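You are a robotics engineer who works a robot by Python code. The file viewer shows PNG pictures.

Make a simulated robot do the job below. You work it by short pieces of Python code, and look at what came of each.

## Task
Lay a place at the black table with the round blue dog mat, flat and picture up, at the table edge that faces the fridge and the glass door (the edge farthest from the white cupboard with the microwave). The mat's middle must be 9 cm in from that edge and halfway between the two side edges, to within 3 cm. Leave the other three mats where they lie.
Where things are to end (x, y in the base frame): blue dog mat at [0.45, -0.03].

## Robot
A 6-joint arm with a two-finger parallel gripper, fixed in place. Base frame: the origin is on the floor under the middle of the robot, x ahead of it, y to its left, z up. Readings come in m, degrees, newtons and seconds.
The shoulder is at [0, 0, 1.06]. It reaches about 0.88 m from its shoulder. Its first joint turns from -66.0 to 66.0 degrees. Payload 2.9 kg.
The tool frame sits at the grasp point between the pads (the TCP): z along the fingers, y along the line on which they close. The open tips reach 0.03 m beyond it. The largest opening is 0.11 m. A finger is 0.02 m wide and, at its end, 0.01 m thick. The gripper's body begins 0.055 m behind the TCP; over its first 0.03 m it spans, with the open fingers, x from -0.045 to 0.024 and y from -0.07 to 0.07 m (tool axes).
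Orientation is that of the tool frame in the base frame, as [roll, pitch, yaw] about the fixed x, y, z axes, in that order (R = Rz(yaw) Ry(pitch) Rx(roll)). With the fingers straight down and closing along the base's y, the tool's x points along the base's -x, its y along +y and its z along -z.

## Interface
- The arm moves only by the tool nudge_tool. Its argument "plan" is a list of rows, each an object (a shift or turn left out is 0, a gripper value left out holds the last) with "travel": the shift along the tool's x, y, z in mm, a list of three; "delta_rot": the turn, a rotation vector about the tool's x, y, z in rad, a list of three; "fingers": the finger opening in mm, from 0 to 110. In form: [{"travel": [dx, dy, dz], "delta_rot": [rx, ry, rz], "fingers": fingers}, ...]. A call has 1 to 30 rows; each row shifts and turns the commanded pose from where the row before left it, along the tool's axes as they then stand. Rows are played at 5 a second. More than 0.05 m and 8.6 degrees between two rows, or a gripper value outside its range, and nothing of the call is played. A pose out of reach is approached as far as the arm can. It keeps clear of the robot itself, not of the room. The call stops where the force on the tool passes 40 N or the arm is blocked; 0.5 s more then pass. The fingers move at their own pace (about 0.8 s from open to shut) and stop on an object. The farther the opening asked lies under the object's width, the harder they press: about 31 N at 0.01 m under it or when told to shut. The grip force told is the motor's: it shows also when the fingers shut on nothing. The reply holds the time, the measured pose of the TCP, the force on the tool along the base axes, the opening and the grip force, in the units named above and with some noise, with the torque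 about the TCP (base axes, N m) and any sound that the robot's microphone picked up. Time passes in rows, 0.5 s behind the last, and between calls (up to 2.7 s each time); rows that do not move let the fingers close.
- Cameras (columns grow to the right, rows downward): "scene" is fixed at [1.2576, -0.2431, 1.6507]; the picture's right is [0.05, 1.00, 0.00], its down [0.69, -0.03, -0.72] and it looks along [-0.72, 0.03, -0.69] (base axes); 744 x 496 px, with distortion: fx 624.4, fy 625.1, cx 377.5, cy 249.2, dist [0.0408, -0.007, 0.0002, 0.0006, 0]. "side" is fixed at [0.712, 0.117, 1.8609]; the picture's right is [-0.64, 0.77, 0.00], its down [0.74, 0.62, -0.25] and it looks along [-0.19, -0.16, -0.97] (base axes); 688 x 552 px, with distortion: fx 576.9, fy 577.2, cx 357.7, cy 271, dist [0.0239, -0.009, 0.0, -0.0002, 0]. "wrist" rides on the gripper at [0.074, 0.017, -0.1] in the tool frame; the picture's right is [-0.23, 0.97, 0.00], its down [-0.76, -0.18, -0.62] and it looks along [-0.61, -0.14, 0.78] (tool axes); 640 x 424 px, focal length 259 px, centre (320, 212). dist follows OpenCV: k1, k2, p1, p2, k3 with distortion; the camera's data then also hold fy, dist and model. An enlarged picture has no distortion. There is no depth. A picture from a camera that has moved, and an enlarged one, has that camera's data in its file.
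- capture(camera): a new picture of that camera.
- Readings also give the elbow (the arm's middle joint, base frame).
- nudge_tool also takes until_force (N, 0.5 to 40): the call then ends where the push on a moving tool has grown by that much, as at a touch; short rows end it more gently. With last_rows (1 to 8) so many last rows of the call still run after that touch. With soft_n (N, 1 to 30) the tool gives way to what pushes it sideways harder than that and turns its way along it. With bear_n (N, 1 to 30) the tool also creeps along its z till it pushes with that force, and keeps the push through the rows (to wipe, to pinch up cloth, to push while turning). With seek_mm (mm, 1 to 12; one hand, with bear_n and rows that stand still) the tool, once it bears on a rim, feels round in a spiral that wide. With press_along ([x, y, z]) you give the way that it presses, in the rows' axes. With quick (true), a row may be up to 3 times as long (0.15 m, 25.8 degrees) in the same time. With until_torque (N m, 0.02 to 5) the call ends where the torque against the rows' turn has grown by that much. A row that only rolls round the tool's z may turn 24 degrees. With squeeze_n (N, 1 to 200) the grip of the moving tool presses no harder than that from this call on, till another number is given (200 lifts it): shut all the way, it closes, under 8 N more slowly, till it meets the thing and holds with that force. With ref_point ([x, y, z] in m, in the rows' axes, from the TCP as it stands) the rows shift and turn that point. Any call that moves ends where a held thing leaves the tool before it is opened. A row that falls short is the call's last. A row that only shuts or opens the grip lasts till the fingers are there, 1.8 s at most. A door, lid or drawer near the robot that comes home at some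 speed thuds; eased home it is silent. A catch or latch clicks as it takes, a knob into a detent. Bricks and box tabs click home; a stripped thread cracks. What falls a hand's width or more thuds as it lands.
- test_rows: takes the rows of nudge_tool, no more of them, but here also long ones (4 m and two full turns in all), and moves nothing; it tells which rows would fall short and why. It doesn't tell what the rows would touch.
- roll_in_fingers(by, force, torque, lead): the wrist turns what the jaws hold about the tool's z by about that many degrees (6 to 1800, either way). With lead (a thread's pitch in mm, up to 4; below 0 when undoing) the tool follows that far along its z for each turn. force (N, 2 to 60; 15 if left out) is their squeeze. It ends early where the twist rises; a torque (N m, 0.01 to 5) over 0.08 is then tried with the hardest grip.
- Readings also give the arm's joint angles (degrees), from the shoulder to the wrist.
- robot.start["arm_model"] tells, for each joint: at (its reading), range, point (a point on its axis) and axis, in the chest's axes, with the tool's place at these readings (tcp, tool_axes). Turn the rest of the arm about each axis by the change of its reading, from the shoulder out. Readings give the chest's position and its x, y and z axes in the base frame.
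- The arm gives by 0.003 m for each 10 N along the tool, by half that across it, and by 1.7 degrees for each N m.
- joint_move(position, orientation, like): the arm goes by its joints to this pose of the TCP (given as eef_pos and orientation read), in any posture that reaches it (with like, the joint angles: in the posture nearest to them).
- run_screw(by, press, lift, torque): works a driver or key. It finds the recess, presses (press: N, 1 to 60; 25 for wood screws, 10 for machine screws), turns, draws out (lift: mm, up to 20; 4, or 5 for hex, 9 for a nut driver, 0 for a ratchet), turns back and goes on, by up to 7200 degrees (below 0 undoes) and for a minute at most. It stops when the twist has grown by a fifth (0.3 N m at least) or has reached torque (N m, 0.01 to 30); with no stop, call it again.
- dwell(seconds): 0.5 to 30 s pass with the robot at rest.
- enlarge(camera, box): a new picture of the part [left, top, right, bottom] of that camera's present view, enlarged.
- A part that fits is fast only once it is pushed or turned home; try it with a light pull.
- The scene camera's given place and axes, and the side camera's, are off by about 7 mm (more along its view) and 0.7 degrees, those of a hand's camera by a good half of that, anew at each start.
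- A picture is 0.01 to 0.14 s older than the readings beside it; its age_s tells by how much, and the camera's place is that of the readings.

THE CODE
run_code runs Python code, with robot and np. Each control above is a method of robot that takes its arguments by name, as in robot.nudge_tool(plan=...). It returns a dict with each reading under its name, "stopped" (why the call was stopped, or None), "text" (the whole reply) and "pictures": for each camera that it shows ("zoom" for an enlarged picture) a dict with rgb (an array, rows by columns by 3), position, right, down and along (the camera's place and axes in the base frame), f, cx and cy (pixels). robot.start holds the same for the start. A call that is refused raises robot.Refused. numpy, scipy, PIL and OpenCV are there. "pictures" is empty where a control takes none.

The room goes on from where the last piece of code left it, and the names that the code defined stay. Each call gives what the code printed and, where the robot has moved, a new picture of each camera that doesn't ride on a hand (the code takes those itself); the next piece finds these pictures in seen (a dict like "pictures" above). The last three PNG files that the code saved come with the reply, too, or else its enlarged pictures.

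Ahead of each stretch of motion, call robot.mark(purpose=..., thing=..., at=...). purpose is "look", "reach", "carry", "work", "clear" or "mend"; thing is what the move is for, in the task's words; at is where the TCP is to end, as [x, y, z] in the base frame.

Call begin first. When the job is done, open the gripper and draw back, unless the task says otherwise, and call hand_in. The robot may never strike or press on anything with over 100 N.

Request:
begin()

```text
The code runs in /workdir/runs/start0.
time_s: 0.0
eef_pos: [0.3896, -0.1953, 0.975]
orientation: [-180.0, 0.0, 180.0]
ft_force: [-1.0, -0.3, -0.2]
moment: [0.02, 0.02, 0.02]
opening: 0.1099
finger_force: 0.1
joint angles: [26.7, 26.9, 0.0, 107.4, 0.0, 45.7, -26.7]
elbow: [0.1713, -0.0874, 1.3749]
chest position: [-0.0002, -0.0, 1.0602]
chest axes: [[1.0, 0.0, 0.0], [0.0, 1.0, 0.0], [0.0, 0.0, 1.0]]
at 0 s; pictures: scene, side
```

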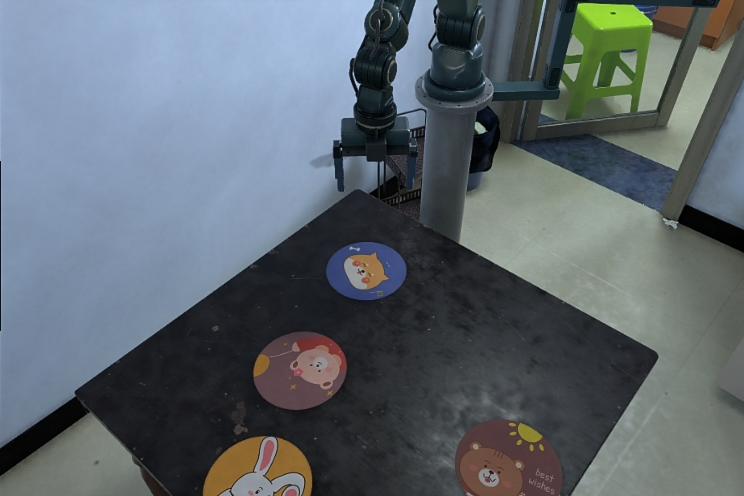

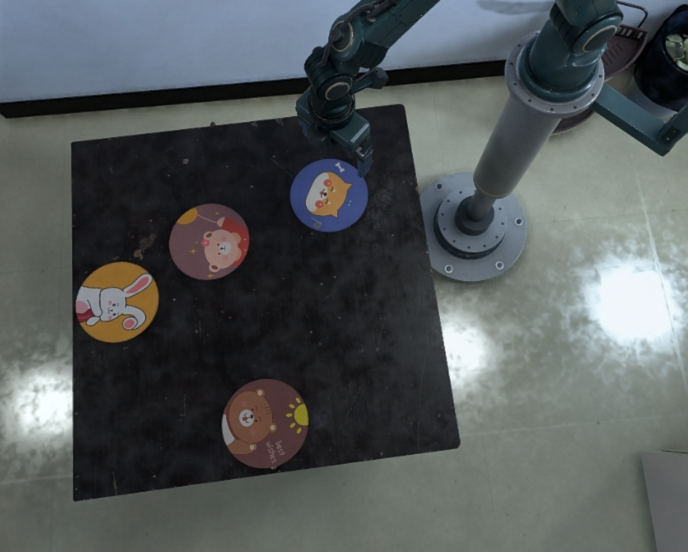

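```python
s=robot.start
print({k:v for k,v in s.items() if k not in('pictures',)})
for k,p in s['pictures'].items():
    print(k,{a:(b if a!='rgb' else b.shape) for a,b in p.items()})
w=robot.capture(camera='wrist')
from PIL import Image
Image.fromarray(w['pictures']['wrist']['rgb']).save('w0.png')
print({a:(b if a!='rgb' else b.shape) for a,b in w['pictures']['wrist'].items()})
z1=robot.enlarge(camera='scene',box=[300,220,432,308]); Image.fromarray(z1['pictures']['zoom']['rgb']).save('z1.png')
z2=robot.enlarge(camera='side',box=[270,140,395,240]); Image.fromarray(z2['pictures']['zoom']['rgb']).save('z2.png')
print({a:(b if a!='rgb' else b.shape) for a,b in z1['pictures']['zoom'].items()})
```

```text
{'stopped': None, 'text': 'time_s: 0.0\neef_pos: [0.3896, -0.1953, 0.975]\norientation: [-180.0, 0.0, 180.0]\nft_force: [-1.0, -0.3, -0.2]\nmoment: [0.02, 0.02, 0.02]\nopening: 0.1099\nfinger_force: 0.1\njoint angles: [26.7, 26.9, 0.0, 107.4, 0.0, 45.7, -26.7]\nelbow: [0.1713, -0.0874, 1.3749]\nchest position: [-0.0002, -0.0, 1.0602]\nchest axes: [[1.0, 0.0, 0.0], [0.0, 1.0, 0.0], [0.0, 0.0, 1.0]]', 'time_s': 0.0, 'eef_pos': [0.3896, -0.1953, 0.975], 'orientation': [-180.0, 0.0, 180.0], 'ft_force': [-1.0, -0.3, -0.2], 'moment': [0.02, 0.02, 0.02], 'opening': 0.1099, 'finger_force': 0.1, 'joint angles': [26.7, 26.9, 0.0, 107.4, 0.0, 45.7, -26.7], 'elbow': [0.1713, -0.0874, 1.3749], 'chest position': [-0.0002, -0.0, 1.0602], 'chest axes': [[1.0, 0.0, 0.0], [0.0, 1.0, 0.0], [0.0, 0.0, 1.0]], 'arm_model': {'at': [26.66, 26.87, 0.0, 107.41, -0.01, 45.72, -26.65], 'range': [[-64.0, 64.0], [-84.0, 118.0], [0.0, 0.0], [2.0, 147.0], [-84.0, 84.0], [-115.0, 115.0], [-172.0, 172.0]], 'point': [[0.0, 0.0, -0.119], [0.0, 0.0, 0.0], [0.0445, -0.0223, 0.0983], [0.1715, -0.0861, 0.3144],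 [0.351, -0.1763, 0.1592], [0.3898, -0.1957, 0.1168], [0.3898, -0.1957, 0.0508]], 'axis': [[0.0, 0.0, -1.0], [0.4488, 0.8937, 0.0], [0.0, 0.0, 0.0], [0.4488, 0.8937, 0.0], [-0.6239, 0.3133, -0.7159], [0.4486, 0.8937, 0.0001], [0.0001, 0.0001, -1.0]], 'slides': [False, False, False, False, False, False, False], 'tcp': [0.3898, -0.1957, -0.0842], 'tool_axes': [[-1.0, 0.0001, -0.0001], [0.0001, 1.0, 0.0001], [0.0001, 0.0001, -1.0]]}}
scene {'position': array([ 1.2576, -0.2431,  1.6507]), 'right': array([0.0458, 0.9989, 0.    ]), 'down': array([ 0.6902, -0.0317, -0.7229]), 'along': array([-0.7221,  0.0331, -0.6909]), 'f': 624.4, 'cx': 377.5, 'cy': 249.2, 'fy': 625.1, 'dist': array([ 0.0408, -0.007 ,  0.0002,  0.0006,  0.    ]), 'model': 'radial', 'age_s': 0.104, 'rgb': (496, 744, 3)}
wrist {'position': array([ 0.3165, -0.1786,  1.0762]), 'right': array([ 0.2266,  0.974 , -0.001 ]), 'down': array([ 0.7613, -0.1765,  0.6239]), 'along': array([ 0.6075, -0.1422, -0.7815]), 'f': 259.2, 'cx': 320.0, 'cy': 212.0, 'age_s': 0.102, 'rgb': (424, 640, 3)}
side {'position': array([0.712 , 0.117 , 1.8609]), 'right': array([-0.6406,  0.7679,  0.    ]), 'down': array([ 0.7435,  0.6202, -0.2503]), 'along': array([-0.1922, -0.1604, -0.9682]), 'f': 576.9, 'cx': 357.7, 'cy': 271.0, 'fy': 577.2, 'dist': array([ 0.0239, -0.009 ,  0.    , -0.0002,  0.    ]), 'model': 'radial', 'age_s': 0.104, 'rgb': (552, 688, 3)}
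{'position': array([ 0.3165, -0.1786,  1.0762]), 'right': array([ 0.2266,  0.974 , -0.001 ]), 'down': array([ 0.7613, -0.1765,  0.6239]), 'along': array([ 0.6075, -0.1422, -0.7815]), 'f': 259.2, 'cx': 320.0, 'cy': 212.0, 'age_s': 0.102, 'rgb': (424, 640, 3)}
{'position': array([ 1.2576, -0.2431,  1.6507]), 'right': array([0.0458, 0.9989, 0.    ]), 'down': array([ 0.6902, -0.0317, -0.7229]), 'along': array([-0.7221,  0.0331, -0.6909]), 'f': 3521.0, 'cx': 436.9, 'cy': 166.7, 'age_s': 0.104, 'rgb': (500, 744, 3)}
at 0 s; pictures: w0.png, z1.png, z2.png
```

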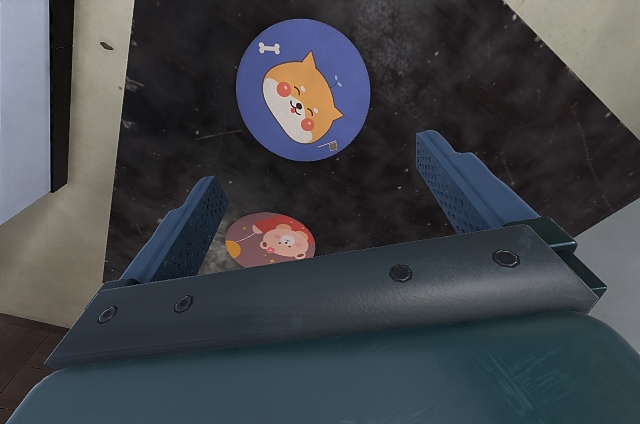

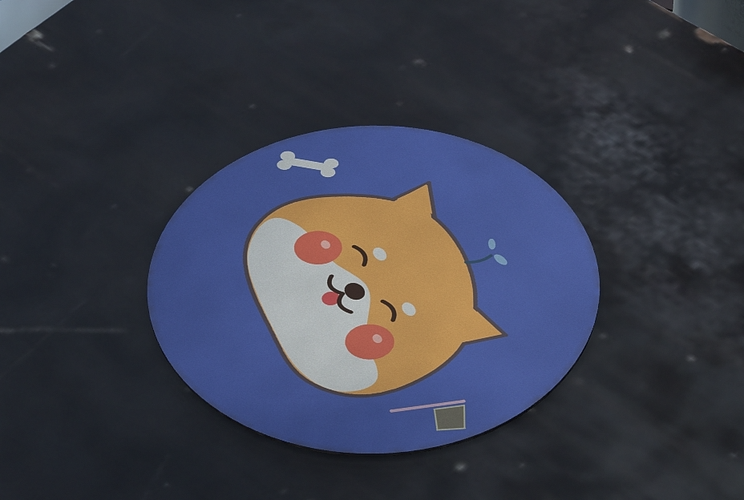

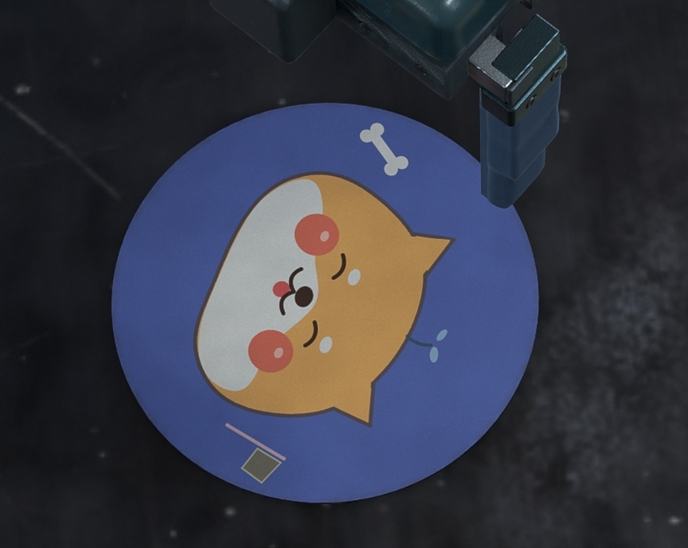

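```python
import cv2
def ray(p,u,v):
    K=np.array([[p['f'],0,p['cx']],[0,p.get('fy',p['f']),p['cy']],[0,0,1]])
    d=p.get('dist',None)
    if d is None: x,y=(u-p['cx'])/p['f'],(v-p['cy'])/p.get('fy',p['f'])
    else: x,y=cv2.undistortPoints(np.array([[[u,v]]],float),K,np.array(d))[0,0]
    r=np.array(p['right'])*x+np.array(p['down'])*y+np.array(p['along'])
    return np.array(p['position']),r/np.linalg.norm(r)
def tri(*rs):
    A=np.zeros((3,3));b=np.zeros(3)
    for o,d in rs:
        M=np.eye(3)-np.outer(d,d);A+=M;b+=M@o
    X=np.linalg.solve(A,b)
    return X,[round(float(np.linalg.norm(np.cross(X-o,d))),4) for o,d in rs]
def onz(p,u,v,z):
    o,d=ray(p,u,v);return o+d*(z-o[2])/d[2]
def proj(p,X):
    X=np.array(X)-p['position'];x=X@p['right']/(X@p['along']);y=X@p['down']/(X@p['along'])
    d=p.get('dist',None)
    if d is not None:
        r2=x*x+y*y;k=1+d[0]*r2+d[1]*r2*r2
        x,y=x*k+2*d[2]*x*y+d[3]*(r2+2*x*x),y*k+d[2]*(r2+2*y*y)+2*d[3]*x*y
    return np.array([p['cx']+p['f']*x,p['cy']+p.get('fy',p['f'])*y])
SC,SI,W0=s['pictures']['scene'],s['pictures']['side'],w['pictures']['wrist']
Z1,Z2=z1['pictures']['zoom'],z2['pictures']['zoom']
for n,a,b,c in [('nose',(354,291),(304,297),(299,105)),('ear1',(430,182),(454,239),(311,51)),('ear2',(507,335),(370,426),(343,115)),('cheek1',(318,247),(317,235),(284,90)),('cheek2',(369,341),(270,351),(307,125))]:
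    print(n,tri(ray(Z1,*a),ray(Z2,*b)),tri(ray(Z1,*a),ray(Z2,*b),ray(W0,*c)))
for n,a,b in [('A',(358,188),(404,103)),('B',(660,355),(460,447)),('D',(74,392),(70,142))]:
    print(n,tri(ray(SC,*a),ray(SI,*b)))
ims=[]
for cam,box in [('scene',[305,255,429,338]),('scene',[600,310,724,393]),('scene',[40,350,200,456])]:
    z=robot.enlarge(camera=cam,box=box)
```

```text
nose (array([ 0.41130209, -0.22443263,  0.77560464]), [0.0099, 0.0099]) (array([ 0.4028703 , -0.22530899,  0.76360937]), [0.0106, 0.0111, 0.0041])
ear1 (array([ 0.35888461, -0.19617435,  0.7764668 ]), [0.0095, 0.0095]) (array([ 0.3525532 , -0.1968499 ,  0.76849541]), [0.0095, 0.0104, 0.0028])
ear2 (array([ 0.43398636, -0.17304895,  0.77533929]), [0.0095, 0.0095]) (array([ 0.42575802, -0.17472673,  0.76294473]), [0.0094, 0.0115, 0.0034])
cheek1 (array([ 0.38986163, -0.23647456,  0.77619938]), [0.0098, 0.0098]) (array([ 0.38245252, -0.23706044,  0.76603527]), [0.0106, 0.0106, 0.0038])
cheek2 (array([ 0.43536915, -0.22007036,  0.77578606]), [0.0098, 0.0098]) (array([ 0.4273989 , -0.22134097,  0.76385597]), [0.0102, 0.0112, 0.0035])
A (array([ 0.15103224, -0.2289611 ,  0.77715266]), [0.0086, 0.0086])
B (array([0.62419078, 0.28160643, 0.76705262]), [0.0085, 0.0085])
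D (array([ 0.66226274, -0.69850177,  0.77788314]), [0.0085, 0.0085])
at 0 s; pictures: 005_zoom.png, 006_zoom.png, 007_zoom.png
```

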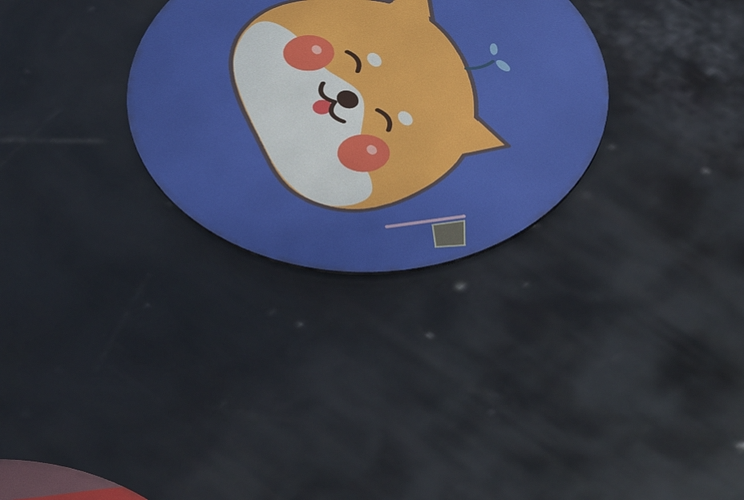

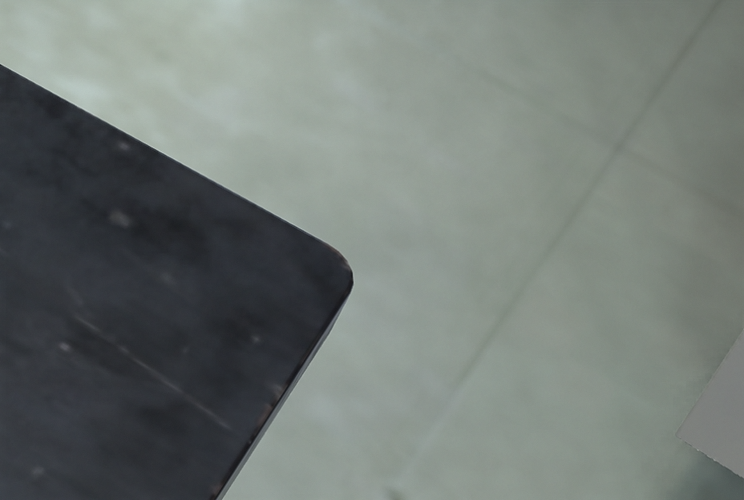

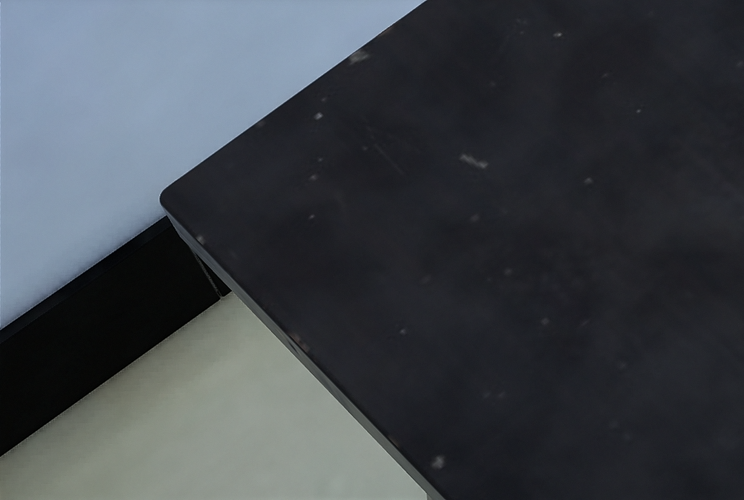

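```python
za=robot.enlarge(camera='scene',box=[315,125,439,208])['pictures']['zoom']; Image.fromarray(za['rgb']).save('a.png')
zb=robot.enlarge(camera='wrist',box=[185,10,425,169])['pictures']['zoom']; Image.fromarray(zb['rgb']).save('b.png')
zc=robot.enlarge(camera='scene',box=[340,280,402,321])['pictures']['zoom']
im=np.clip((zc['rgb']/255.)**0.6*300,0,255).astype('uint8');Image.fromarray(im).save('c.png')
print(zc['f'])
tcp=np.array(s['eef_pos'])
for sy in(-1,1):
    for dx in (-.01,.01):
        for dy in (.055,.065):
            X=tcp+[dx,sy*dy,-.03];print(sy,dx,dy,proj(za,X).round(),proj(Z2,X).round(),proj(W0,X).round())
```

```text
7493.6
-1 -0.01 0.055 [217. 426.] [265. -53.] [225. 176.]
-1 -0.01 0.065 [183. 427.] [242. -71.] [209. 179.]
-1 0.01 0.055 [218. 468.] [224.  -9.] [239. 203.]
-1 0.01 0.065 [184. 469.] [200. -28.] [225. 205.]
1 -0.01 0.055 [583. 415.] [531. 151.] [419. 134.]
1 -0.01 0.065 [616. 414.] [556. 170.] [439. 130.]
1 0.01 0.055 [589. 458.] [490. 197.] [419. 167.]
1 0.01 0.065 [623. 457.] [515. 216.] [437. 164.]
at 0 s; pictures: a.png, b.png, c.png
```

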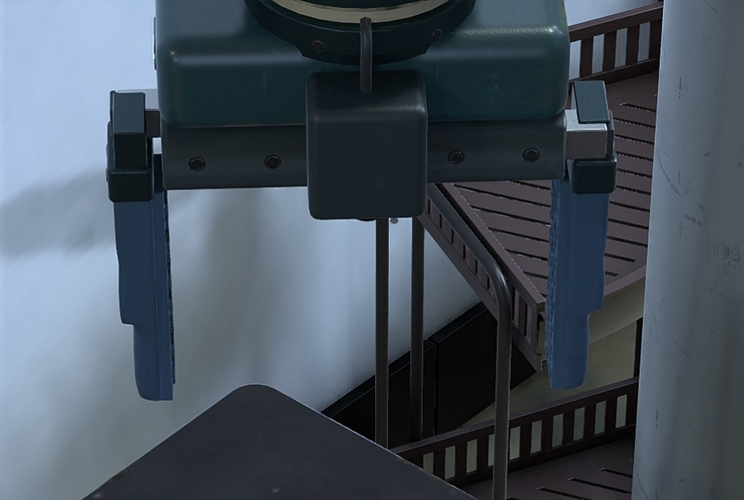

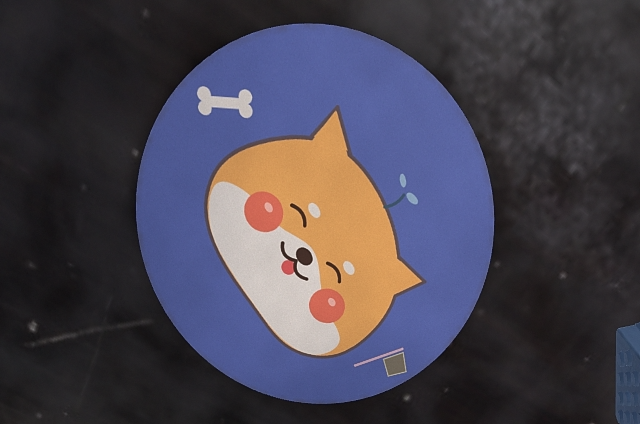

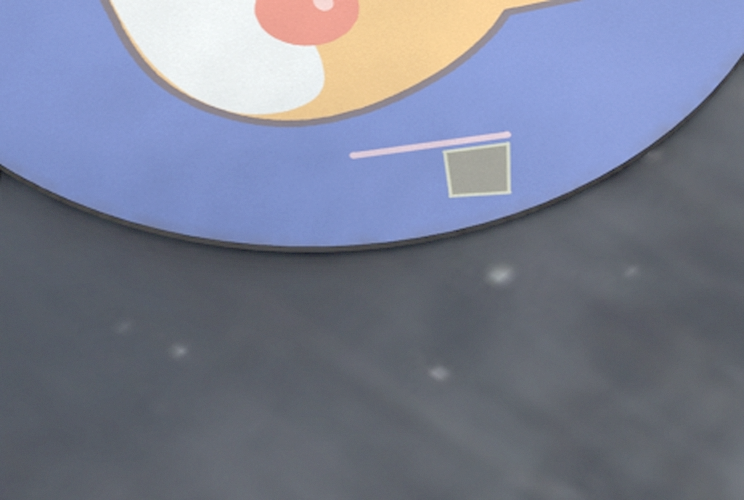

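```python
from scipy.optimize import least_squares
from scipy.spatial.transform import Rotation as Ro
def adj(p,d):
    q=dict(p);R=Ro.from_rotvec(d[3:]).as_matrix()
    q['position']=p['position']+d[:3]
    for k in('right','down','along'):q[k]=R@p[k]
    return q
feats=[((354,291),(304,297),(304,257)),((430,182),(454,239),(337,106)),((507,335),(370,426),(425,282)),((318,247),(317,235),(264,212)),((369,341),(270,351),(327,305))]
corn=[((358,187.5),(404,103)),((660.5,355),(460,447)),((73.5,392),(70,142))]
def res(x):
    c0,c1,c2,zt=x[:6],x[6:12],x[12:18],x[18];P=x[19:].reshape(-1,2);r=[]
    r+=list(c0/np.r_[[.007]*3,[.012]*3]);r+=list(c1/np.r_[[.007]*3,[.012]*3]);r+=list(c2/np.r_[[.004]*3,[.007]*3])
    for i,(a,b,c) in enumerate(feats):
        X=np.r_[P[i],zt+.002]
        r+=list((proj(adj(Z1,c0),X)-a)/2)+list((proj(adj(Z2,c1),X)-b)/2)+list((proj(adj(zb,c2),X)-c)/1.5)
    for i,(a,b) in enumerate(corn):
        X=np.r_[P[5+i],zt]
        r+=list((proj(adj(SC,c0),X)-a)/1.5)+list((proj(adj(SI,c1),X)-b)/1.5)
    r+=list((proj(adj(za,c0),tcp+[.008,-.055,-.03])-(173,400))/5)+list((proj(adj(za,c0),tcp+[.008,.055,-.03])-(549,389))/5)
    r+=list((proj(adj(Z2,c1),tcp+[.008,.06,-.03])-(494,203))/7)
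    r+=list((proj(adj(W0,c2),tcp+[-.01,.055,-.03])-(416,133))/4)+list((proj(adj(W0,c2),tcp+[-.01,-.055,-.03])-(217,177))/4)
    return np.array(r)
x0=np.r_[np.zeros(18),.76,[.4,-.22]*5,.15,-.23,.62,.28,.66,-.7]
o=least_squares(res,x0);x=o.x;print(o.cost,x.round(4))
print('sd',np.sqrt(np.diag(np.linalg.inv(o.jac.T@o.jac)))[18:21])
C0,C1,C2,ZT=x[:6],x[6:12],x[12:18],x[18]
def matfit(p,c,z):
    hsv=cv2.cvtColor(p['rgb'],cv2.COLOR_RGB2HSV)
    m=((hsv[...,0]>108)&(hsv[...,0]<125)&(hsv[...,1]>85)&(hsv[...,2]>90)).astype('uint8')
    cs,_=cv2.findContours(m,cv2.RETR_EXTERNAL,cv2.CHAIN_APPROX_NONE);k=max(cs,key=cv2.contourArea)[::3,0]
    q=adj(p,c);P=np.array([onz(q,u,v,z)[:2] for u,v in k])
    f=least_squares(lambda a:np.linalg.norm(P-a[:2],axis=1)-a[2],np.r_[P.mean(0),.075],loss='cauchy',f_scale=.0007)
    return f.x.round(4),round(float(np.median(abs(f.fun))),4)
for p,c in((Z1,C0),(Z2,C1),(zb,C2)):print(matfit(p,c,ZT+.002))
A,B,D=x[29:].reshape(3,2);e=(B-A)/np.linalg.norm(B-A);nin=np.array([e[1],-e[0]])
print(A,B,D,np.linalg.norm(B-A),np.linalg.norm(D-A),(A+B)/2+.09*nin)
```

```text
3.985258767834005 [ 3.100e-03  5.800e-03 -3.300e-03  1.300e-03 -1.300e-02 -5.200e-03
 -1.500e-03 -1.500e-03 -1.800e-03  5.000e-04 -1.100e-03 -9.700e-03
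  1.200e-03  2.600e-03 -1.100e-03  5.800e-03  5.000e-04  1.100e-03
  7.454e-01  4.056e-01 -2.210e-01  3.520e-01 -1.919e-01  4.293e-01
 -1.689e-01  3.833e-01 -2.331e-01  4.297e-01 -2.167e-01  1.379e-01
 -2.241e-01  6.292e-01  2.918e-01  6.548e-01 -7.099e-01]
sd [0.00228568 0.00160625 0.00129177]
(array([ 0.4012, -0.2142,  0.0796]), 0.0001)
(array([ 0.4012, -0.2143,  0.0798]), 0.0001)
(array([ 0.4011, -0.2143,  0.0794]), 0.0001)
[ 0.1378765  -0.22405201] [0.62922403 0.29179665] [ 0.6547822  -0.70986454] 0.7124059478934366 0.7093696658820771 [ 0.4487187  -0.02820083]
at 0 s; pictures: none, as the robot has not moved
```

```python
M0=np.array([.4012,-.2143]);G=np.array([.4495,-.0293]);dv=G-M0;u=dv/np.linalg.norm(dv)
cmdP=np.array(s['eef_pos'],float);cmdR=Ro.from_euler('xyz',s['orientation'],degrees=True)
def rows(P0,R0,P1,R1,n,fingers=None,ease=True):
    out=[];rv=(R0.inv()*R1).as_rotvec();Pp,Rp=np.array(P0),R0
    for i in range(1,n+1):
        t=i/n;t=(1-np.cos(np.pi*t))/2 if ease else t
        P=np.array(P0)+(np.array(P1)-P0)*t;R=R0*Ro.from_rotvec(rv*t)
        r={'travel':(Rp.inv().apply(P-Pp)*1000).tolist(),'delta_rot':(Rp.inv()*R).as_rotvec().tolist()}
        if fingers is not None:r['fingers']=fingers
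        out.append(r);Pp,Rp=P,R
    return out
R1=Ro.from_euler('z',np.arctan2(u[1],u[0])-np.pi/2)*cmdR
P1=np.r_[M0+.022*u,.793]
pl=rows(cmdP,cmdR,P1,R1,9,fingers=36)
print(robot.test_rows(plan=pl+[{'travel':[0,0,16]},{'travel':[0,192,0]},{'travel':[0,0,-150]}])['text'])
robot.mark(purpose='reach',thing='blue dog mat',at=[P1[0],P1[1],.779])
r=robot.nudge_tool(plan=pl);print(r['text'],r['pictures'].keys())
W1=robot.capture(camera='wrist')['pictures']['wrist'];Image.fromarray(W1['rgb']).save('w1.png')
```

```text
every row is in reach
time_s: 2.4
eef_pos: [0.4069, -0.1928, 0.7922]
orientation: [179.8, -0.2, 165.2]
ft_force: [0.7, 0.0, 0.1]
moment: [0.0, -0.02, 0.0]
opening: 0.0364
finger_force: 0.1
joint angles: [25.4, 50.5, 0.0, 106.6, -0.1, 23.1, -10.7]
elbow: [0.2714, -0.1302, 1.2693]
joints allow a turn about the tool's z of: [180.0, -160.0]
chest position: [-0.0002, -0.0, 1.0602]
chest axes: [[1.0, 0.0, 0.0], [0.0, 1.0, 0.0], [0.0, 0.0, 1.0]] dict_keys([])
at 2 s; pictures: scene, side, w1.png
```

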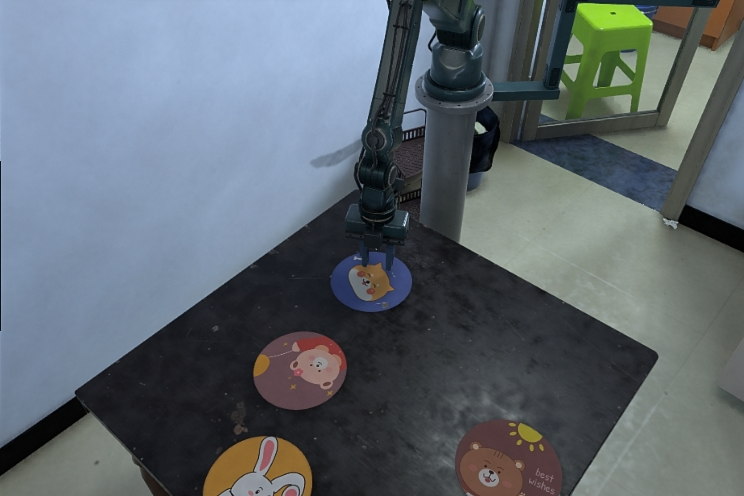

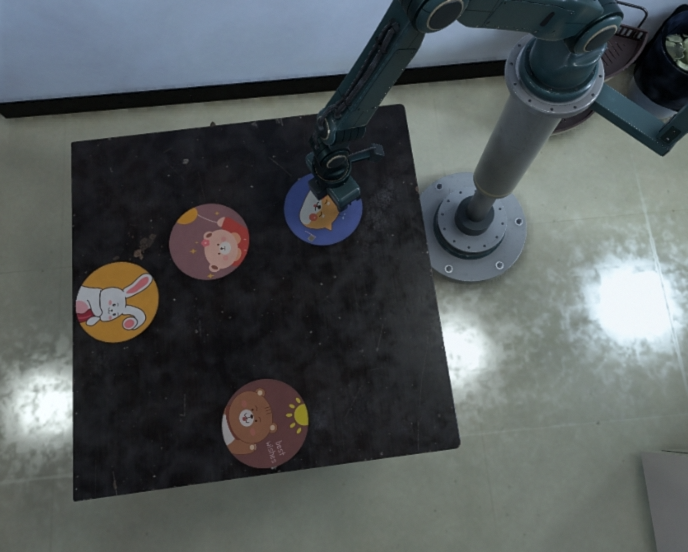

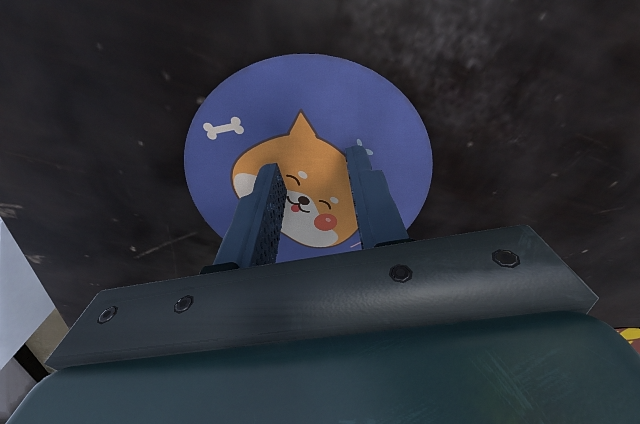

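```python
cmdP,cmdR=P1,R1
y1=robot.enlarge(camera='scene',box=[305,230,437,318])['pictures']['zoom'];Image.fromarray(y1['rgb']).save('a.png')
y2=robot.enlarge(camera='side',box=[262,158,387,258])['pictures']['zoom'];Image.fromarray(y2['rgb']).save('b.png')
y3=robot.enlarge(camera='wrist',box=[145,45,475,264])['pictures']['zoom'];Image.fromarray(y3['rgb']).save('c.png')
def matfit(p,c,z):
    hsv=cv2.cvtColor(p['rgb'],cv2.COLOR_RGB2HSV)
    m=((hsv[...,0]>110)&(hsv[...,0]<125)&(hsv[...,1]>80)&(hsv[...,2]>85)).astype('uint8')
    m=cv2.morphologyEx(m,cv2.MORPH_OPEN,np.ones((3,3)))
    cs,_=cv2.findContours(m,cv2.RETR_EXTERNAL,cv2.CHAIN_APPROX_NONE);k=max(cs,key=cv2.contourArea)[::3,0]
    q=adj(p,c);P=np.array([onz(q,a,b,z)[:2] for a,b in k]);rng=np.random.default_rng(0);best=None
    for _ in range(400):
        Q=P[rng.choice(len(P),3,replace=False)]
        try:a=np.linalg.solve(np.c_[2*Q,np.ones(3)],(Q**2).sum(1))
        except:continue
        R=np.sqrt(a[2]+a[:2]@a[:2])
        if not .06<R<.1:continue
        inl=abs(np.linalg.norm(P-a[:2],axis=1)-R)<.0008
        if best is None or inl.sum()>best.sum():best=inl
    Q=P[best];f=least_squares(lambda a:np.linalg.norm(Q-a[:2],axis=1)-a[2],np.r_[Q.mean(0),.08])
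    return f.x.round(4),int(best.sum()),len(P)
for z in(.7474,.752,.757):
    print(z,[matfit(p,c,z) for p,c in((y1,C0),(y2,C1),(y3,C2))])
```

```text
0.7474 [(array([ 0.4516, -0.1993,  0.0798]), 311, 729), (array([ 0.4524, -0.1994,  0.0798]), 309, 573), (array([ 0.4505, -0.1975,  0.0791]), 248, 529)]
0.752 [(array([ 0.4558, -0.1995,  0.0794]), 311, 729), (array([ 0.4534, -0.1981,  0.0795]), 309, 573), (array([ 0.447 , -0.1961,  0.0766]), 248, 529)]
0.757 [(array([ 0.4603, -0.1997,  0.079 ]), 311, 729), (array([ 0.4546, -0.1967,  0.0792]), 309, 573), (array([ 0.4432, -0.1947,  0.0738]), 248, 529)]
at 3 s; pictures: a.png, b.png, c.png
```

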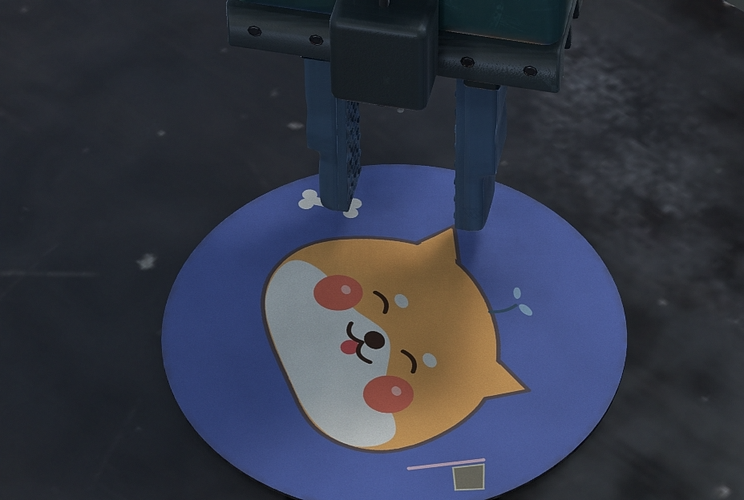

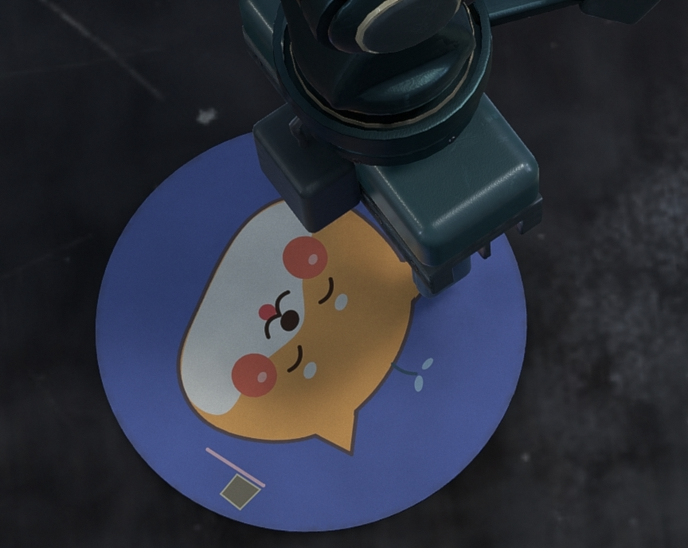

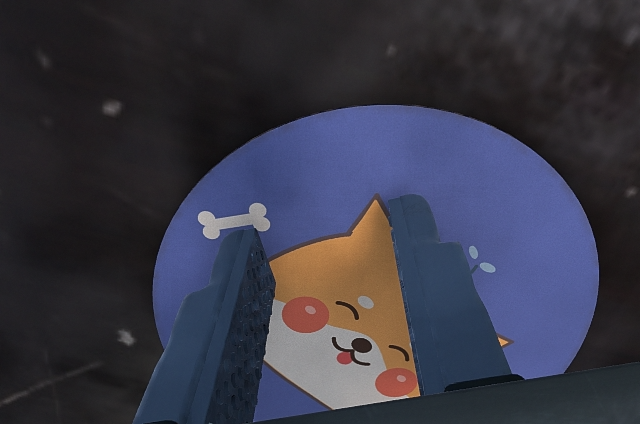

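```python
def look(c,z=.747,save=True):
    out=[]
    for cam,P,C,hw,hh,fn in(('scene',SC,C0,78,52,'a.png'),('side',SI,C1,70,56,'b.png')):
        a,b=proj(adj(P,C),np.r_[c,z]).round().astype(int).tolist()
        p=robot.enlarge(camera=cam,box=[a-hw,b-hh,a+hw,b+hh])['pictures']['zoom']
        if save:Image.fromarray(p['rgb']).save(fn)
        out.append(matfit(p,C,z))
    print(out);return np.mean([o[0][:2] for o in out],0)
M1=look([.452,-.199],save=False)
assert np.linalg.norm(M1-[.452,-.199])<.004
dv=G-M1;u=dv/np.linalg.norm(dv)
R2=Ro.from_euler('z',np.arctan2(u[1],u[0])-np.pi/2)*Ro.from_euler('xyz',s['orientation'],degrees=True)
P2=np.r_[M1+.022*u,.783]
robot.mark(purpose='reach',thing='blue dog mat',at=[P2[0],P2[1],.776])
r=robot.nudge_tool(plan=rows(cmdP,cmdR,P2,R2,5));print(r['text']);cmdP,cmdR=P2,R2
M2=look(M1,save=False)
if np.linalg.norm(M2-M1)<.006 and not r['stopped']:
    r=robot.nudge_tool(plan=[{'travel':[0,0,.8]}]*18,until_force=2.5);print(r['text'])
    look(M1)
```

```text
[(array([ 0.4513, -0.1993,  0.0799]), 307, 613), (array([ 0.4522, -0.1995,  0.0799]), 276, 512)]
time_s: 3.9
eef_pos: [0.4521, -0.1767, 0.7833]
orientation: [179.8, -0.3, -179.2]
ft_force: [-0.5, 0.1, 0.6]
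moment: [0.01, -0.01, 0.0]
opening: 0.0364
finger_force: 0.0
joint angles: [21.4, 54.6, 0.0, 98.0, -0.1, 27.7, -22.2]
elbow: [0.2943, -0.1162, 1.25]
joints allow a turn about the tool's z of: [190.0, -150.0]
chest position: [-0.0002, -0.0, 1.0602]
chest axes: [[1.0, 0.0, 0.0], [0.0, 1.0, 0.0], [0.0, 0.0, 1.0]]
[(array([ 0.4769, -0.1917,  0.0796]), 280, 542), (array([ 0.4775, -0.1918,  0.0798]), 252, 482)]
at 4 s; pictures: scene, side, 019_zoom.png, 021_zoom.png, 022_zoom.png
```

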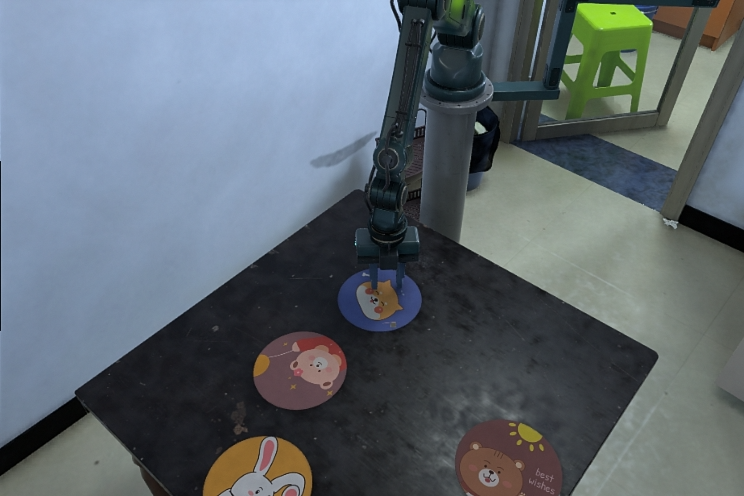

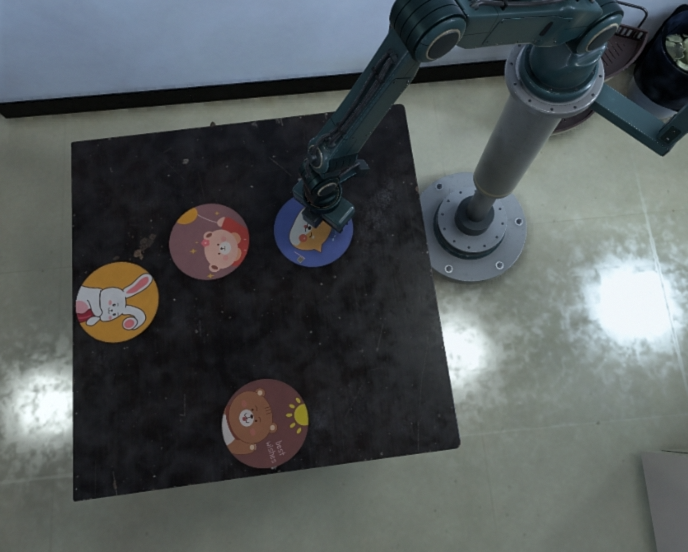

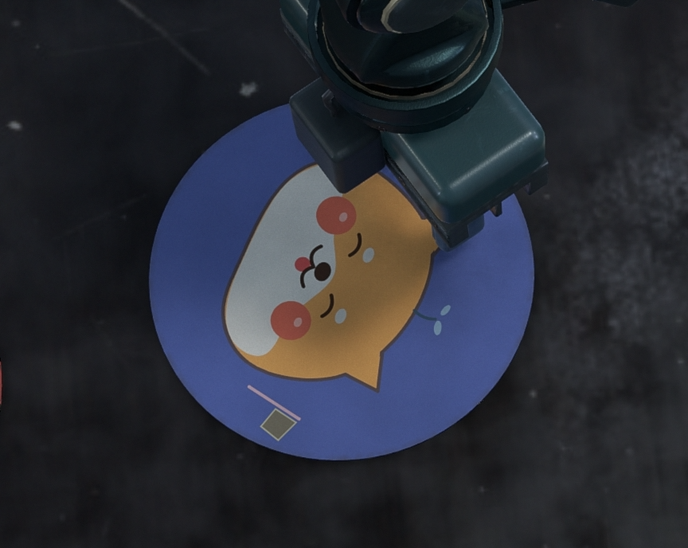

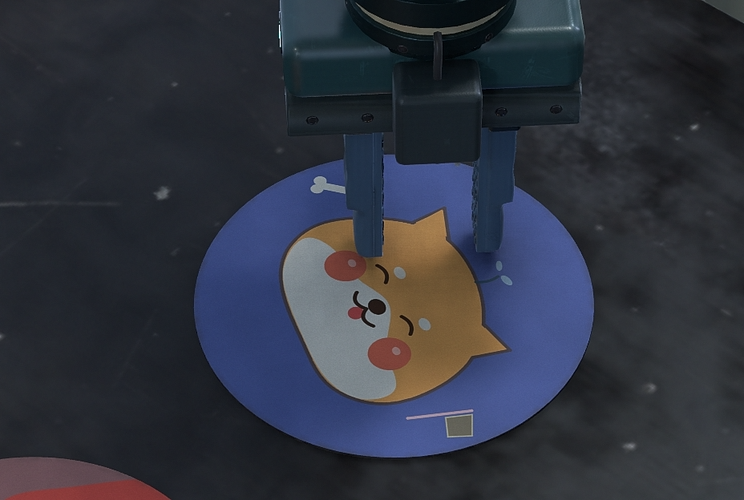

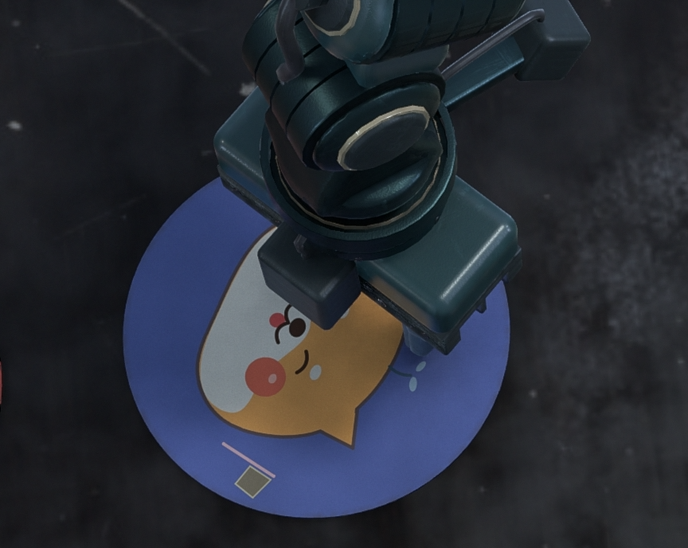

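```python
print('seen',onz(adj(SC,C0),379.5,300,.747),onz(adj(SI,C1),313.5,230,.747))
for i in range(3):
    c=robot.capture(camera='wrist');print({k:v for k,v in c.items() if k in('time_s','ft_force','eef_pos')},c['text'][:100])
    M2=look([.49,-.19])
Image.fromarray(c['pictures']['wrist']['rgb']).save('c.png')
```

```text
seen [ 0.4818057  -0.19200391  0.747     ] [ 0.47959269 -0.18960244  0.747     ]
{} taken
[(array([ 0.477 , -0.1917,  0.0796]), 279, 540), (array([ 0.4775, -0.1918,  0.0798]), 252, 480)]
{} taken
[(array([ 0.477 , -0.1917,  0.0796]), 280, 540), (array([ 0.4775, -0.1918,  0.0798]), 253, 480)]
{} taken
[(array([ 0.477 , -0.1917,  0.0796]), 280, 542), (array([ 0.4775, -0.1918,  0.0798]), 253, 483)]
at 4 s; pictures: a.png, b.png, c.png
```

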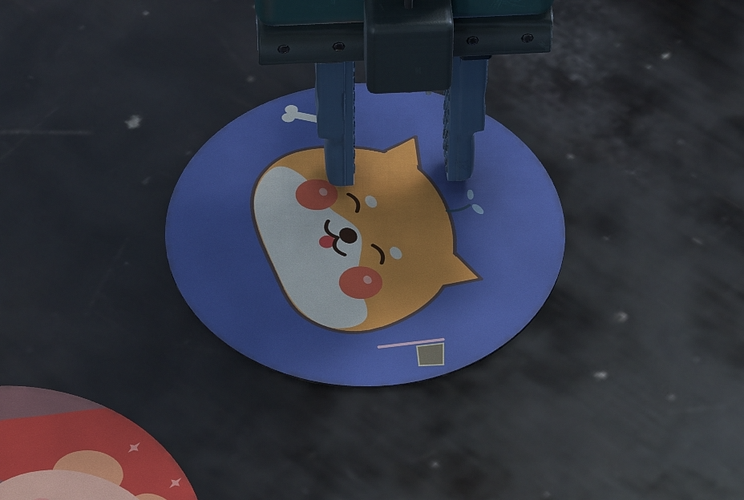

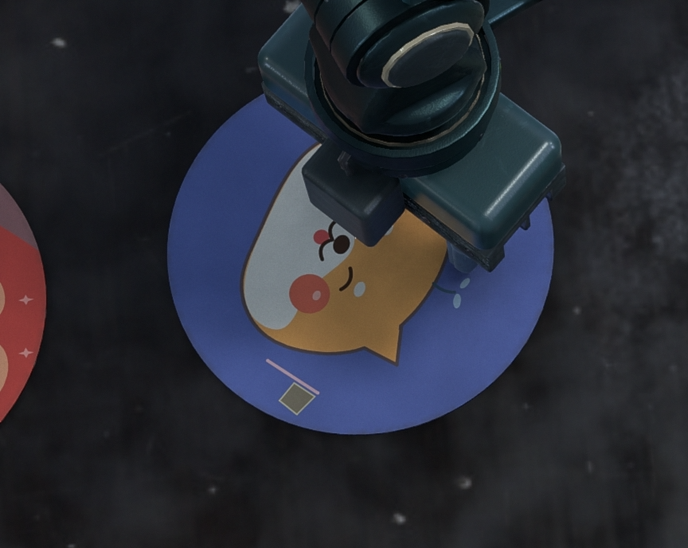

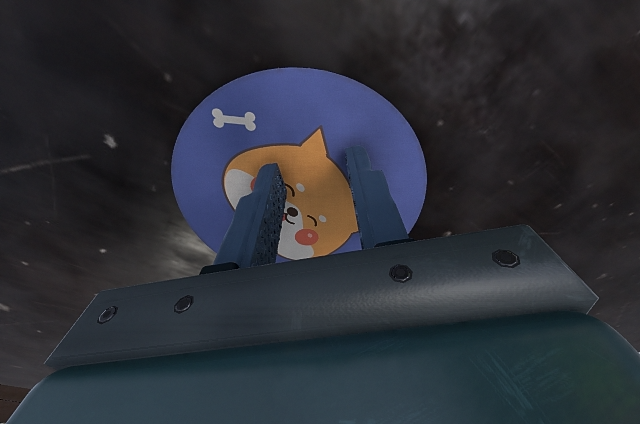

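```python
r=robot.dwell(seconds=0.5);print(r['time_s'],r['ft_force'])
M3=look(M2,save=False)
if np.linalg.norm(M3-M2)<.002:
    dv=G-M3;u=dv/np.linalg.norm(dv)
    R3=Ro.from_euler('z',np.arctan2(u[1],u[0])-np.pi/2)*Ro.from_euler('xyz',s['orientation'],degrees=True)
    P3=np.r_[M3+.022*u,.7805]
    robot.mark(purpose='reach',thing='blue dog mat',at=[P3[0],P3[1],.776])
    r=robot.nudge_tool(plan=rows(cmdP,cmdR,P3,R3,5,ease=False)+[{'travel':[0,0,.8]}]*15,until_force=2.5);print(r['text']);cmdR=R3
    M4=look(M3)
```

```text
4.4 [-0.5, -0.1, 0.1]
[(array([ 0.477 , -0.1917,  0.0796]), 278, 539), (array([ 0.4775, -0.1918,  0.0798]), 253, 485)]
time_s: 7.1
eef_pos: [0.4739, -0.1702, 0.7779]
orientation: [179.8, -0.1, -170.3]
ft_force: [0.2, 0.6, 0.2]
moment: [-0.02, 0.0, 0.02]
opening: 0.0364
finger_force: 0.4
joint angles: [19.8, 57.0, 0.0, 93.2, -0.1, 30.1, -29.5]
elbow: [0.3031, -0.1093, 1.2366]
joints allow a turn about the tool's z of: [200.0, -140.0]
chest position: [-0.0002, -0.0, 1.0602]
chest axes: [[1.0, 0.0, 0.0], [0.0, 1.0, 0.0], [0.0, 0.0, 1.0]]
stopped in row 11: the force on the tool changed by as much as was asked; the commanded pose now lies on the row's line, as far along as the tool got
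[(array([ 0.477 , -0.1916,  0.0796]), 262, 483), (array([ 0.4775, -0.1917,  0.0798]), 248, 460)]
at 7 s; pictures: scene, side, a.png, b.png
```

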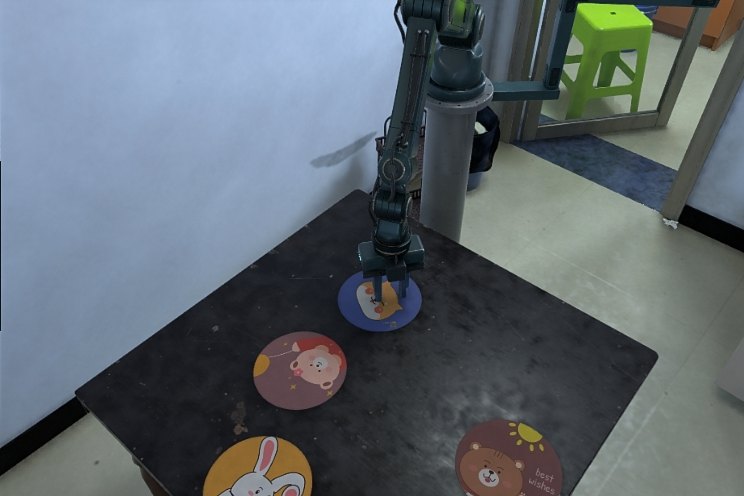

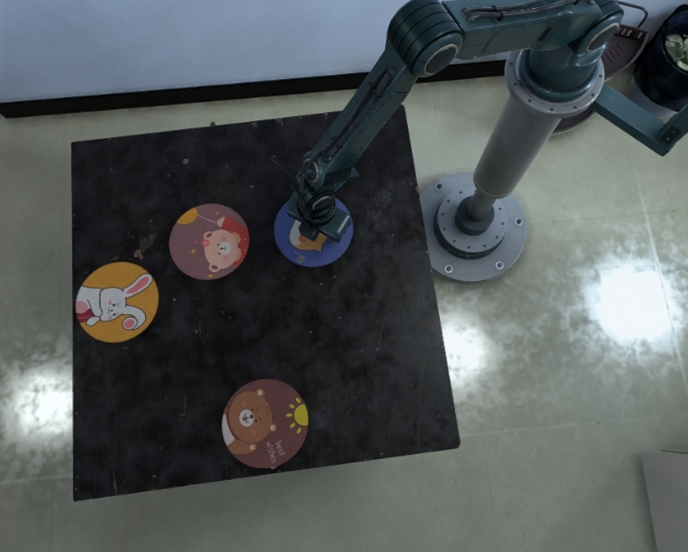

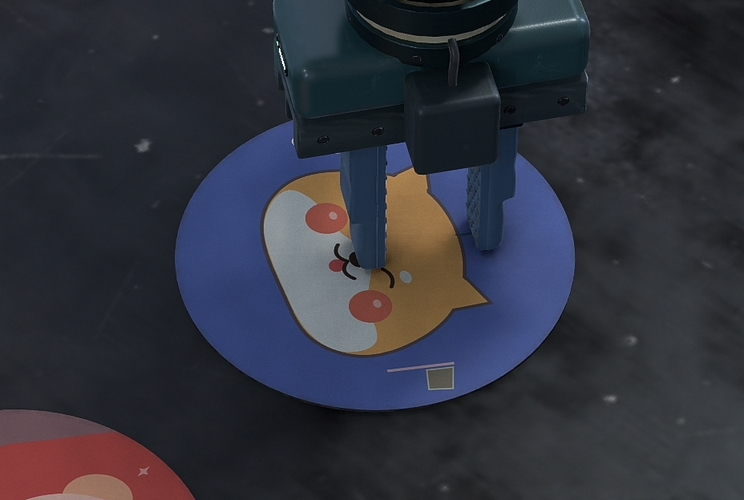

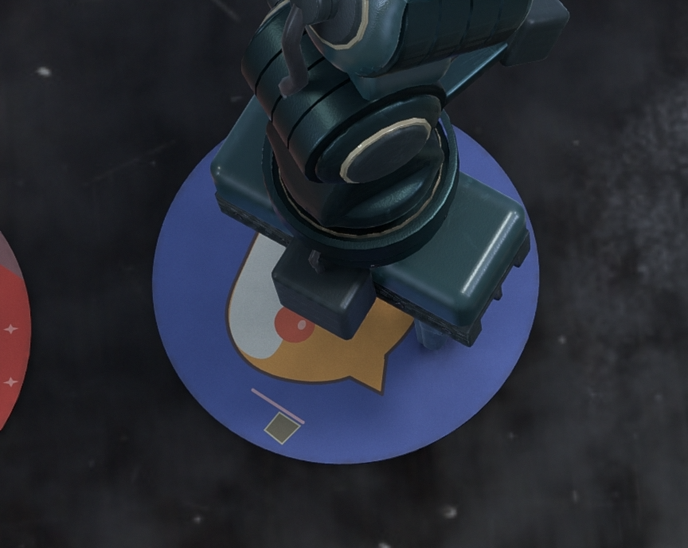

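```python
p0=np.array(r['eef_pos']);dv=G-M4;u=dv/np.linalg.norm(dv)
robot.mark(purpose='carry',thing='blue dog mat',at=(p0+np.r_[dv,0]).tolist())
def slide(vec,steps):
    steps=np.array(steps,float);steps/=steps.sum()
    return [{'travel':(cmdR.inv().apply(np.r_[vec*k,0])*1000).tolist()} for k in steps]
r=robot.nudge_tool(plan=slide(u*.025,[0,0,3,6,8,8]),bear_n=4);print(r['text'])
M5=look(M4+u*.025)
if np.linalg.norm(M5-(M4+u*.025))<.008 and not r['stopped']:
    r=robot.nudge_tool(plan=slide(G-M5,[6,10,13,14,14,14,14,14,14,12,9,5,2]),bear_n=4);print(r['text'])
    M6=look(G)
```

```text
time_s: 8.9
eef_pos: [0.4714, -0.1467, 0.7775]
orientation: [-180.0, 0.0, -170.5]
ft_force: [-0.4, -3.8, 5.0]
moment: [0.0, -0.01, 0.04]
opening: 0.0356
finger_force: 0.1
joint angles: [17.3, 56.0, 0.0, 96.1, 0.1, 27.9, -26.9]
elbow: [0.305, -0.0954, 1.2405]
joints allow a turn about the tool's z of: [200.0, -140.0]
chest position: [-0.0002, -0.0, 1.0602]
chest axes: [[1.0, 0.0, 0.0001], [0.0, 1.0, 0.0], [-0.0001, 0.0, 1.0]]
[(array([ 0.4759, -0.1802,  0.0796]), 262, 529), (array([ 0.4765, -0.1802,  0.0798]), 237, 453)]
at 9 s; pictures: scene, side, a.png, b.png
```

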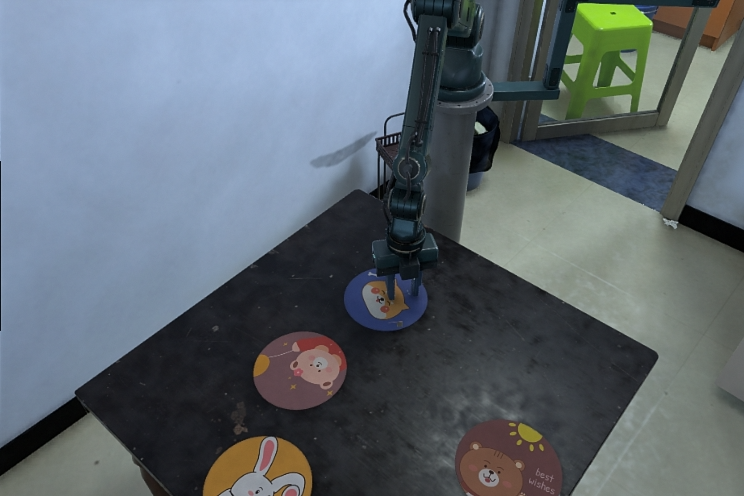

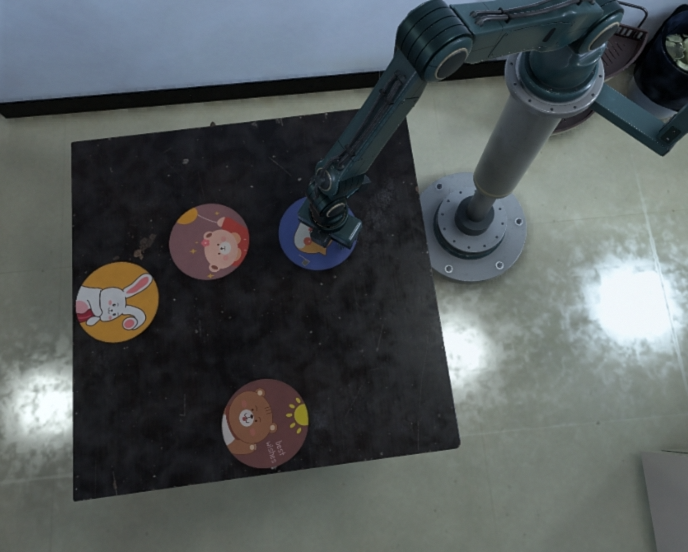

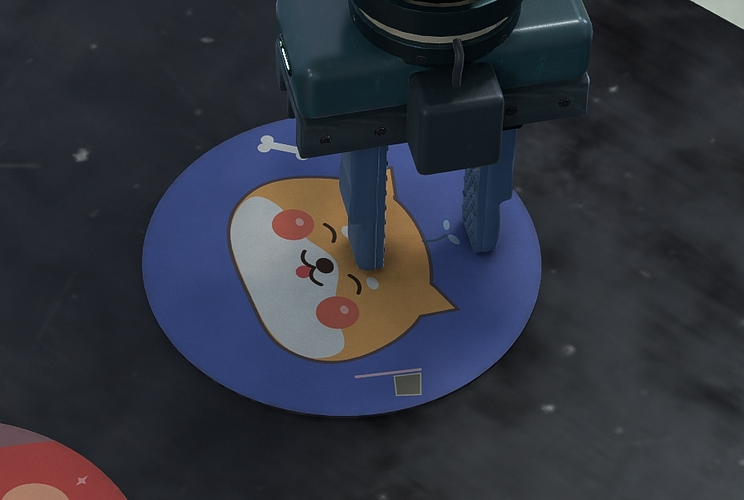

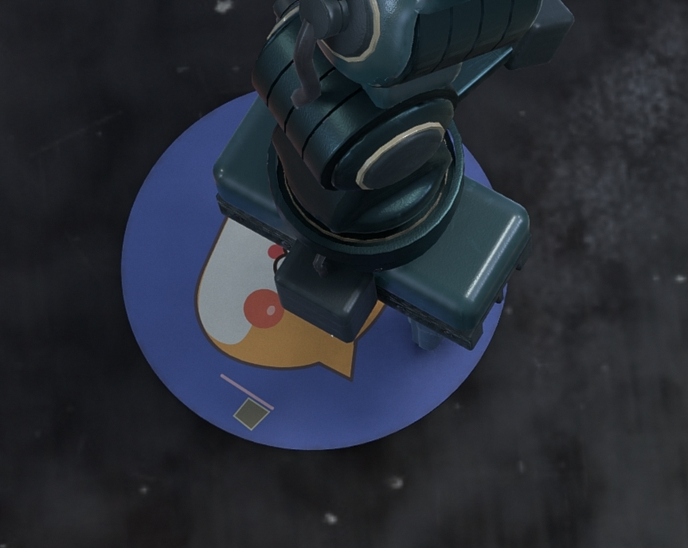

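```python
pa=np.array(r['eef_pos']);u=(G-M5)/np.linalg.norm(G-M5)
robot.mark(purpose='carry',thing='blue dog mat',at=(pa+np.r_[G-M5,0]).tolist())
r=robot.nudge_tool(plan=slide(u*.018,[2,4,6,6]),bear_n=6);print(r['text'])
M6=look(M5+u*.018);pb=np.array(r['eef_pos']);print('tcp',pb-pa,'mat',M6-M5)
```

```text
time_s: 10.1
eef_pos: [0.4669, -0.1292, 0.7782]
orientation: [-179.9, 0.1, -170.5]
ft_force: [1.0, -3.7, 4.7]
moment: [0.03, -0.01, -0.03]
opening: 0.0356
finger_force: 0.1
joint angles: [15.4, 55.2, 0.0, 98.1, 0.2, 26.5, -25.0]
elbow: [0.3095, -0.0837, 1.2455]
joints allow a turn about the tool's z of: [190.0, -140.0]
chest position: [-0.0002, -0.0, 1.0602]
chest axes: [[1.0, 0.0, 0.0], [0.0, 1.0, 0.0], [0.0, 0.0, 1.0]]
[(array([ 0.4728, -0.1634,  0.0796]), 262, 547), (array([ 0.4735, -0.1635,  0.0798]), 240, 452)]
tcp [-0.0045  0.0175  0.0007] mat [-0.00305  0.01675]
at 10 s; pictures: scene, side, a.png, b.png
```

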